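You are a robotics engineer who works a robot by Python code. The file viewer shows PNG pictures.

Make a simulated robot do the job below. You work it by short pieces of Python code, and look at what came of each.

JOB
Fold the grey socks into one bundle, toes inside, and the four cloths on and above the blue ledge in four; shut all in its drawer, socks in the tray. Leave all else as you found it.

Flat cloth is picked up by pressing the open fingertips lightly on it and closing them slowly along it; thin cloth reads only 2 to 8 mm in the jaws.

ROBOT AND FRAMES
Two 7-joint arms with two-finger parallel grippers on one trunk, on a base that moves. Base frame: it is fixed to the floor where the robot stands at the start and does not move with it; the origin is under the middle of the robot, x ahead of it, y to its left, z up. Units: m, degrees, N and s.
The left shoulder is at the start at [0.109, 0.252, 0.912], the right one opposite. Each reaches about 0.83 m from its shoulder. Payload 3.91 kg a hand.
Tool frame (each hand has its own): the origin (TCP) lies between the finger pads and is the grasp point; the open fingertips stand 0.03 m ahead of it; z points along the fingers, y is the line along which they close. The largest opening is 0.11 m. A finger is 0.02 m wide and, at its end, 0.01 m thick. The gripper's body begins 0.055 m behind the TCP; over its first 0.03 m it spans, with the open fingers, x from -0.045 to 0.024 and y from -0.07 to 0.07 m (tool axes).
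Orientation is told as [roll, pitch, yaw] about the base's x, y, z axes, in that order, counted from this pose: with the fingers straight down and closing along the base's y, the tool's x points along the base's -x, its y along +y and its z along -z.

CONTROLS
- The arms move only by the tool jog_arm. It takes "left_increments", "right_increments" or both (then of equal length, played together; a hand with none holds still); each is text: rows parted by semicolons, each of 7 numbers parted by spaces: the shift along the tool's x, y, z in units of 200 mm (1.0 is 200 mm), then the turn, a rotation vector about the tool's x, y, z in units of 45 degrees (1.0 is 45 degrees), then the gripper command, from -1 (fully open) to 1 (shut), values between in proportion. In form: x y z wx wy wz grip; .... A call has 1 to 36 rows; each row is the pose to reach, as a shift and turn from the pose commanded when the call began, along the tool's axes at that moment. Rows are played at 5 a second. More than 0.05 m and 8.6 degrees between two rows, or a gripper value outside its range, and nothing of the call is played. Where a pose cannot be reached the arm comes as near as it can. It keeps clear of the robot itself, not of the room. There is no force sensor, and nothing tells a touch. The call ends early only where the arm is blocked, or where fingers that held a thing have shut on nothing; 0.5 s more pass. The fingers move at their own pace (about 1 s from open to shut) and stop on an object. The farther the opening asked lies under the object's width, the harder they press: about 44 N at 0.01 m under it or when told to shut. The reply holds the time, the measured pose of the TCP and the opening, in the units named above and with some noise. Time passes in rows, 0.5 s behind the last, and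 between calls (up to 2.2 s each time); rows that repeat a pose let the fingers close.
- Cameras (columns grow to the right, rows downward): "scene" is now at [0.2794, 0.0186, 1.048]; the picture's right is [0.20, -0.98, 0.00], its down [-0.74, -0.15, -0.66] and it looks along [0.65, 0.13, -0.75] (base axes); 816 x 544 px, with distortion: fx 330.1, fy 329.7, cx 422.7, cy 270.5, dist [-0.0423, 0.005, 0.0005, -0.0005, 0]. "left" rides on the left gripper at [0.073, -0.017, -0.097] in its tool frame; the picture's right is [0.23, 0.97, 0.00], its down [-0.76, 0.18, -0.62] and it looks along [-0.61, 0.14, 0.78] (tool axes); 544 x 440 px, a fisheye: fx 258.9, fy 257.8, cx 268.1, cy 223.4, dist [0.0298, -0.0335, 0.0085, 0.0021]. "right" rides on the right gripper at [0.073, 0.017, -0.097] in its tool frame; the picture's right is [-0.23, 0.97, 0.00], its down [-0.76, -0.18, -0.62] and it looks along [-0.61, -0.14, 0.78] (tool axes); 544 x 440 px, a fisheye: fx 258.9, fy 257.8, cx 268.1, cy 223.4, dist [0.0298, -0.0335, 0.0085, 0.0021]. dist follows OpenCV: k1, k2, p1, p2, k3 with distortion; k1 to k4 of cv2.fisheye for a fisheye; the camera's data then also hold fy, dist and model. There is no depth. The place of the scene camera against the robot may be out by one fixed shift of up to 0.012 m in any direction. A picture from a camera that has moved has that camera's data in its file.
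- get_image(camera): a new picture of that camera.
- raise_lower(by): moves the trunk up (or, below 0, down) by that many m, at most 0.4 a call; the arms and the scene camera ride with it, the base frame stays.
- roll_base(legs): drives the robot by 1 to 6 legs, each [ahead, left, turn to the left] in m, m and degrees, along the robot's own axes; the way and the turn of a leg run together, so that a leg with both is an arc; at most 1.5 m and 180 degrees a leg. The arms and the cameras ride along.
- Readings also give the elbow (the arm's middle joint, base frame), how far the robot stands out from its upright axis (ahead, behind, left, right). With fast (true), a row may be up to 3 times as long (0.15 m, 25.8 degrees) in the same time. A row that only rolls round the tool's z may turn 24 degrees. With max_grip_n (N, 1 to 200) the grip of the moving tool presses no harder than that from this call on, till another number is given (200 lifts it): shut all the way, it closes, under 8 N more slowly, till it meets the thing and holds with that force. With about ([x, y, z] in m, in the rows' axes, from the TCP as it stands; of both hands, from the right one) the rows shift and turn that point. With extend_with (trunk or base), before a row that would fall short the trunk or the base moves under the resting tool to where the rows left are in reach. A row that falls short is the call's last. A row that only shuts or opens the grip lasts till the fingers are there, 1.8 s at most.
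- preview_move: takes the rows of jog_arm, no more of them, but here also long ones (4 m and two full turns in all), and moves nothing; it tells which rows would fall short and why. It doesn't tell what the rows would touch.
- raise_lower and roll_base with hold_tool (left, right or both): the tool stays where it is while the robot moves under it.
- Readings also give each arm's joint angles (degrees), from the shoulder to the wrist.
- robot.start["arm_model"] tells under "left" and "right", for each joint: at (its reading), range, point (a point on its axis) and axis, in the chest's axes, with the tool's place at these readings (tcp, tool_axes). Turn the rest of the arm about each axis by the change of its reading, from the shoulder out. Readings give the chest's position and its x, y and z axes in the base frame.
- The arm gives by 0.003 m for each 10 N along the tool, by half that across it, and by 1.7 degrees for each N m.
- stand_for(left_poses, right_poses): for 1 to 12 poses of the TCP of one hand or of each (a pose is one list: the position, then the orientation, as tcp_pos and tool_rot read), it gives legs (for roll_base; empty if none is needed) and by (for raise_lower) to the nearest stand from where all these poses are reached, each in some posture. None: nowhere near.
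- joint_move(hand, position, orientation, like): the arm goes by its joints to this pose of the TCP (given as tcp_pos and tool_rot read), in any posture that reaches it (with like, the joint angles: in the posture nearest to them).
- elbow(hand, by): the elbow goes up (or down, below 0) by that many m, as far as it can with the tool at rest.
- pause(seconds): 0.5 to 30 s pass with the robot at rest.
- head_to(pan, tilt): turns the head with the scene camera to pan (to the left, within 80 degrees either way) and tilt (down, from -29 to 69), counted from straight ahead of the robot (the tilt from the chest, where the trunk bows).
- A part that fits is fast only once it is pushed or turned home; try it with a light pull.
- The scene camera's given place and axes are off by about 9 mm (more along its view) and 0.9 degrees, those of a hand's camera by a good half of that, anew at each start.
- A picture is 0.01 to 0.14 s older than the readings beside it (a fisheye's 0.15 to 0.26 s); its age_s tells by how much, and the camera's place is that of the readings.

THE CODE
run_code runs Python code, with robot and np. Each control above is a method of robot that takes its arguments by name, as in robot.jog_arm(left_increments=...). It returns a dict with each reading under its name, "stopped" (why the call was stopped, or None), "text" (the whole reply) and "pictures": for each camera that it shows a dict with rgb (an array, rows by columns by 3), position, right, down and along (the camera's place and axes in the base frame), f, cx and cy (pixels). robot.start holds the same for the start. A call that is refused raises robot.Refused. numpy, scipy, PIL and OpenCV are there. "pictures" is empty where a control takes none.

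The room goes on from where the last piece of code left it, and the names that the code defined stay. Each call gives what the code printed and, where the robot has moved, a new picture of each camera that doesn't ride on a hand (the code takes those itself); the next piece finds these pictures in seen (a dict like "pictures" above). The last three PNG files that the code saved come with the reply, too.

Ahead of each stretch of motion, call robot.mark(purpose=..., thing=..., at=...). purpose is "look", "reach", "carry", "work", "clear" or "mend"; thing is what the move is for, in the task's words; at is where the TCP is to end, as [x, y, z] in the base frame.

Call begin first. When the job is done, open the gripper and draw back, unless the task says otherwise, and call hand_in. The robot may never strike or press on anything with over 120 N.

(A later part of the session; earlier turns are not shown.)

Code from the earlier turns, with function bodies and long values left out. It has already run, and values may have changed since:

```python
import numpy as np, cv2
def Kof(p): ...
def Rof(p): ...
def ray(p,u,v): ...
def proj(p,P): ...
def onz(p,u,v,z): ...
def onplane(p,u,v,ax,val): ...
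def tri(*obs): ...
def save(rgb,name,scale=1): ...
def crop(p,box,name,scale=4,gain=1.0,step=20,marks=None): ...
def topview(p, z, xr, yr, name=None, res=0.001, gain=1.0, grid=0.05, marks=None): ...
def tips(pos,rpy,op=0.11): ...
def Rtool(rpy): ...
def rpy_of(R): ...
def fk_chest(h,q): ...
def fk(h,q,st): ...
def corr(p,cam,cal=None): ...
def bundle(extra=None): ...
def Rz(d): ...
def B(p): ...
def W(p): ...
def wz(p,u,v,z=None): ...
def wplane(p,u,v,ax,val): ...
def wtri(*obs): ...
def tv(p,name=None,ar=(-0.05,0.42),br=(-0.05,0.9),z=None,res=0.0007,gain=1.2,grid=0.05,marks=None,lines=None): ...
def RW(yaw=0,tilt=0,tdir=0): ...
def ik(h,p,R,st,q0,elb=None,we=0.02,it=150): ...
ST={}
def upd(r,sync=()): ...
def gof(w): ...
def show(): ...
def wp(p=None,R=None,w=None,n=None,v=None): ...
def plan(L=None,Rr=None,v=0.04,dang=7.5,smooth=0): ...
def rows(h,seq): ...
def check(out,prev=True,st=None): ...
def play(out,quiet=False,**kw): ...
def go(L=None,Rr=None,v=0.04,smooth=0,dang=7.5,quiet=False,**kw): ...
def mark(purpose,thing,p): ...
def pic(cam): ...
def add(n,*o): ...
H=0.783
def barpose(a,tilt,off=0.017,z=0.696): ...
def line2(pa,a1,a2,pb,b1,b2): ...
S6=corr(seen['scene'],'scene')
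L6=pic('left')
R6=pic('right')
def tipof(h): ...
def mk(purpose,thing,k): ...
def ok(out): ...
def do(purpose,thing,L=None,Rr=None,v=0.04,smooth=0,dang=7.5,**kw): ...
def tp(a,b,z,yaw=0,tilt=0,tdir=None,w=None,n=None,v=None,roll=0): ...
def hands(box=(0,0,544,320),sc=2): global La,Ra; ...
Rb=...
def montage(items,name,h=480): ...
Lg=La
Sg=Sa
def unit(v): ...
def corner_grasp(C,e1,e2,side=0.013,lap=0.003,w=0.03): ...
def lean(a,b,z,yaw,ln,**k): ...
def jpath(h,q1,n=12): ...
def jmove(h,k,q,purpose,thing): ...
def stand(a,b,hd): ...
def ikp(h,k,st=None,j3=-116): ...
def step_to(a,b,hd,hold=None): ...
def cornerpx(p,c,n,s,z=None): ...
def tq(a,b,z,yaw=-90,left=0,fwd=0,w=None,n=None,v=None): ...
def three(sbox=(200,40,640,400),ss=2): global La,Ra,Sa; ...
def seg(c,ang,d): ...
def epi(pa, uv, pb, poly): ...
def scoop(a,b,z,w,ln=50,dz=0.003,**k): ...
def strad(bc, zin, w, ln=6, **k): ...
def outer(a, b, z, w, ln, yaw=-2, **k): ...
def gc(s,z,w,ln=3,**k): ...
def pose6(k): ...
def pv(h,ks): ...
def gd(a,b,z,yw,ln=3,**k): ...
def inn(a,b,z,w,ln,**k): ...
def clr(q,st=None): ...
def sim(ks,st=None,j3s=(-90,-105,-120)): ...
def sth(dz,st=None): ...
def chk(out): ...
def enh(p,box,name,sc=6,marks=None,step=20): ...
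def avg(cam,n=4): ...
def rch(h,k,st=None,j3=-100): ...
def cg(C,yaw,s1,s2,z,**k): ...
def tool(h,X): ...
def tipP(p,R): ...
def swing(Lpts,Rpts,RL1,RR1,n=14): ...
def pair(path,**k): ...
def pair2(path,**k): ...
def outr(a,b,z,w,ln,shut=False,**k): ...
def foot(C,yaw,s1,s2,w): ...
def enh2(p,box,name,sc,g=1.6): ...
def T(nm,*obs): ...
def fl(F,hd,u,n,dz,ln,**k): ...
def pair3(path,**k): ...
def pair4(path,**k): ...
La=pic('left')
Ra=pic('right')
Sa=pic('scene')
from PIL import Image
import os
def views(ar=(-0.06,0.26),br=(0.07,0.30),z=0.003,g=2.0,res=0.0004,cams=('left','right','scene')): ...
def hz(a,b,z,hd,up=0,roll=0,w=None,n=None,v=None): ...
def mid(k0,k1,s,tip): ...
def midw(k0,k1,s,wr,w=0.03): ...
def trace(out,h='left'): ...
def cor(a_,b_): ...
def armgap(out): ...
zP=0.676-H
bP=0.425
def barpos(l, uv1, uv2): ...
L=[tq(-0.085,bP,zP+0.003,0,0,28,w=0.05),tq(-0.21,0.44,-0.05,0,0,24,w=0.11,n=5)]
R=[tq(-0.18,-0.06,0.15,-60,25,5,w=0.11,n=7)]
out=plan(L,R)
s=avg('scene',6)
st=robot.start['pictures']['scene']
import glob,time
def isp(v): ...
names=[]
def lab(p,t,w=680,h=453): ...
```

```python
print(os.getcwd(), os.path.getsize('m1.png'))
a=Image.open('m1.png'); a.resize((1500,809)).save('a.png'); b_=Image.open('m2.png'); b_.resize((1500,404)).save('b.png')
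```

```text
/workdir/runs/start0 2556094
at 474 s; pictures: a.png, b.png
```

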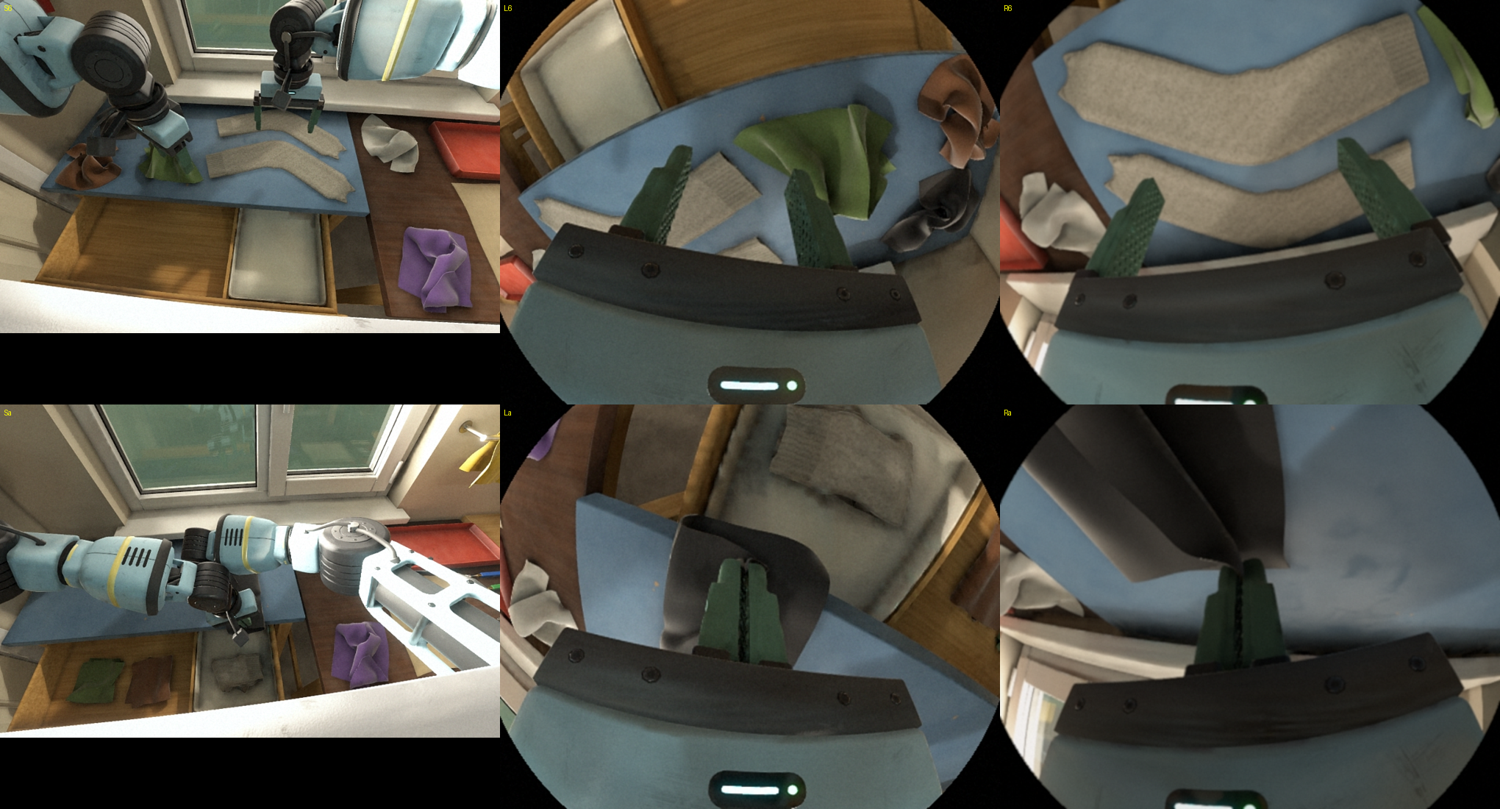

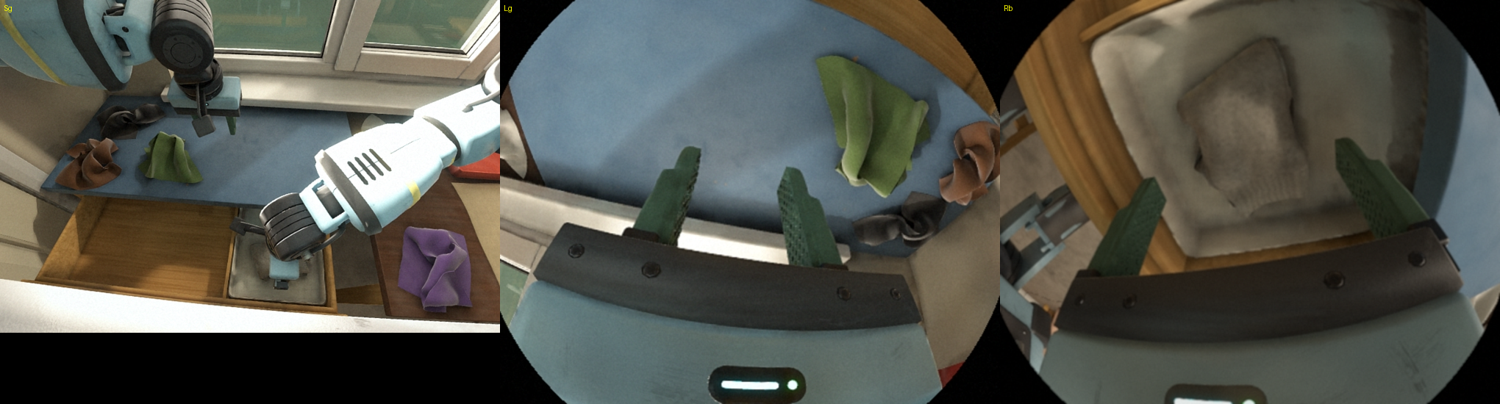

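```python
enh2(Rb,(170,25,360,250),'a.png',4,1.7)
ims=[]
for p,z in ((Rb,0.675),(Sa,0.675),(Sa,0.660)):
    tv(p,'t1.png',ar=(-0.21,-0.03),br=(0.10,0.30),z=z,res=0.0004,gain=1.7,grid=0.02); ims.append(np.array(Image.open('t1.png').convert('RGB'))); os.remove('t1.png')
Image.fromarray(np.hstack(ims)).save('b.png')
tv(R6,'c.png',ar=(0.0,0.34),br=(-0.02,0.52),z=H+0.003,res=0.0005,gain=1.3,grid=0.02)
```

```text
at 474 s; pictures: a.png, b.png, c.png
```

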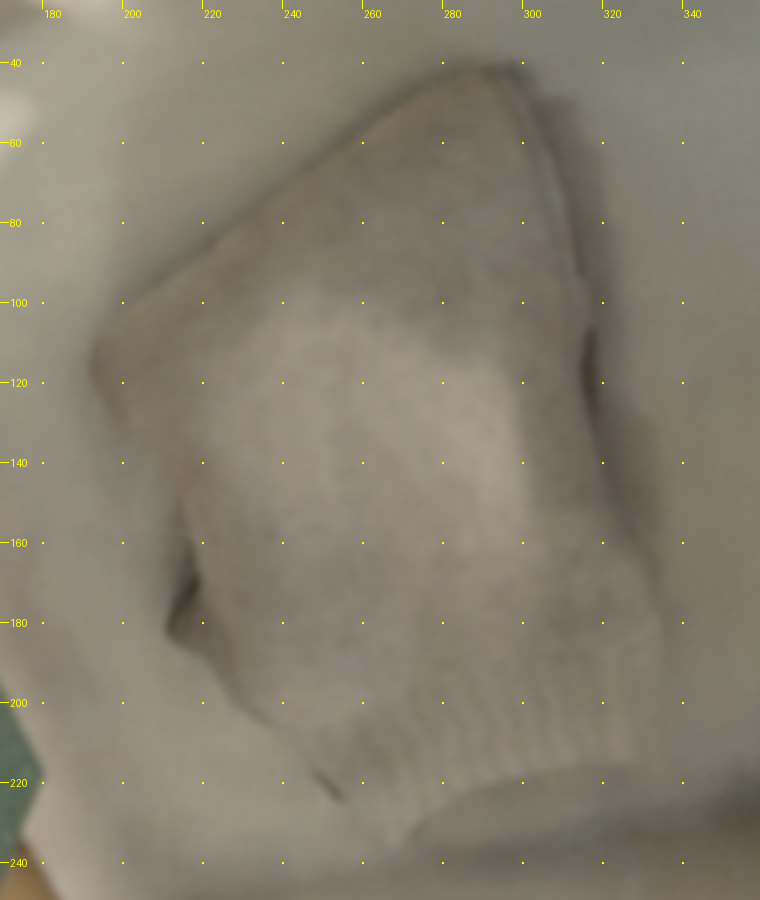

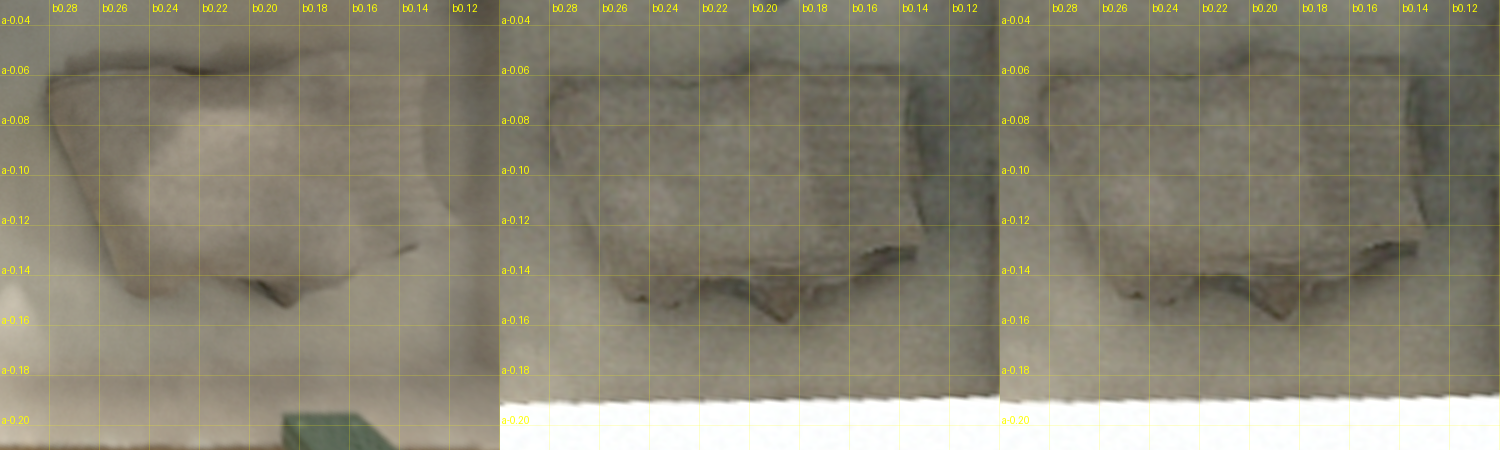

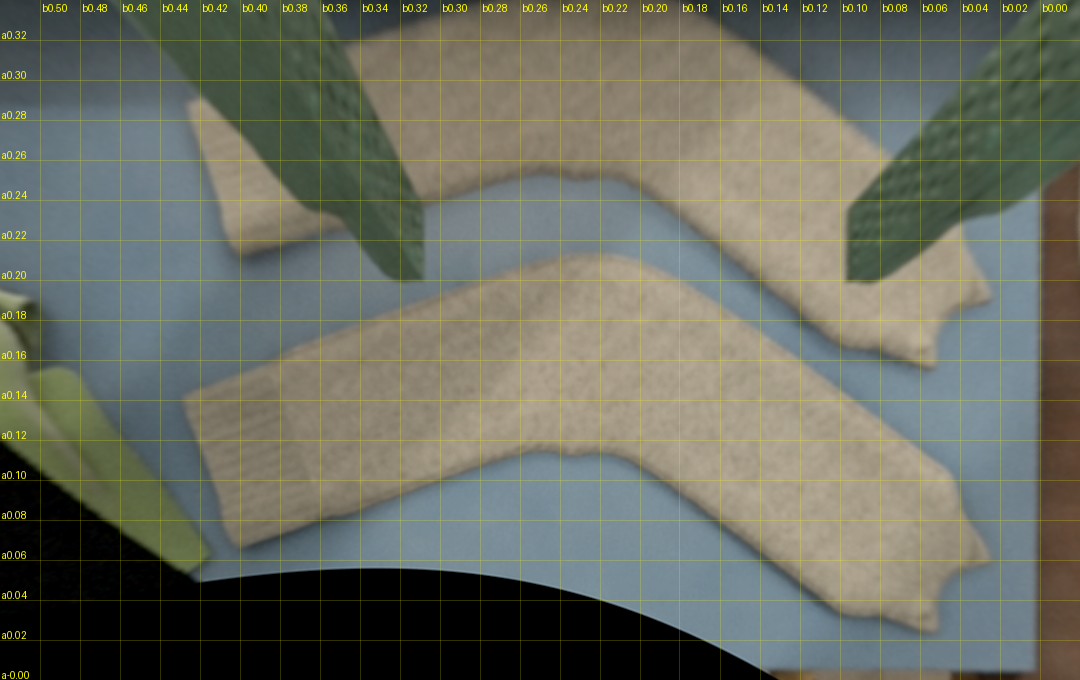

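Request:
hand_in()

```text
Handed in.
```

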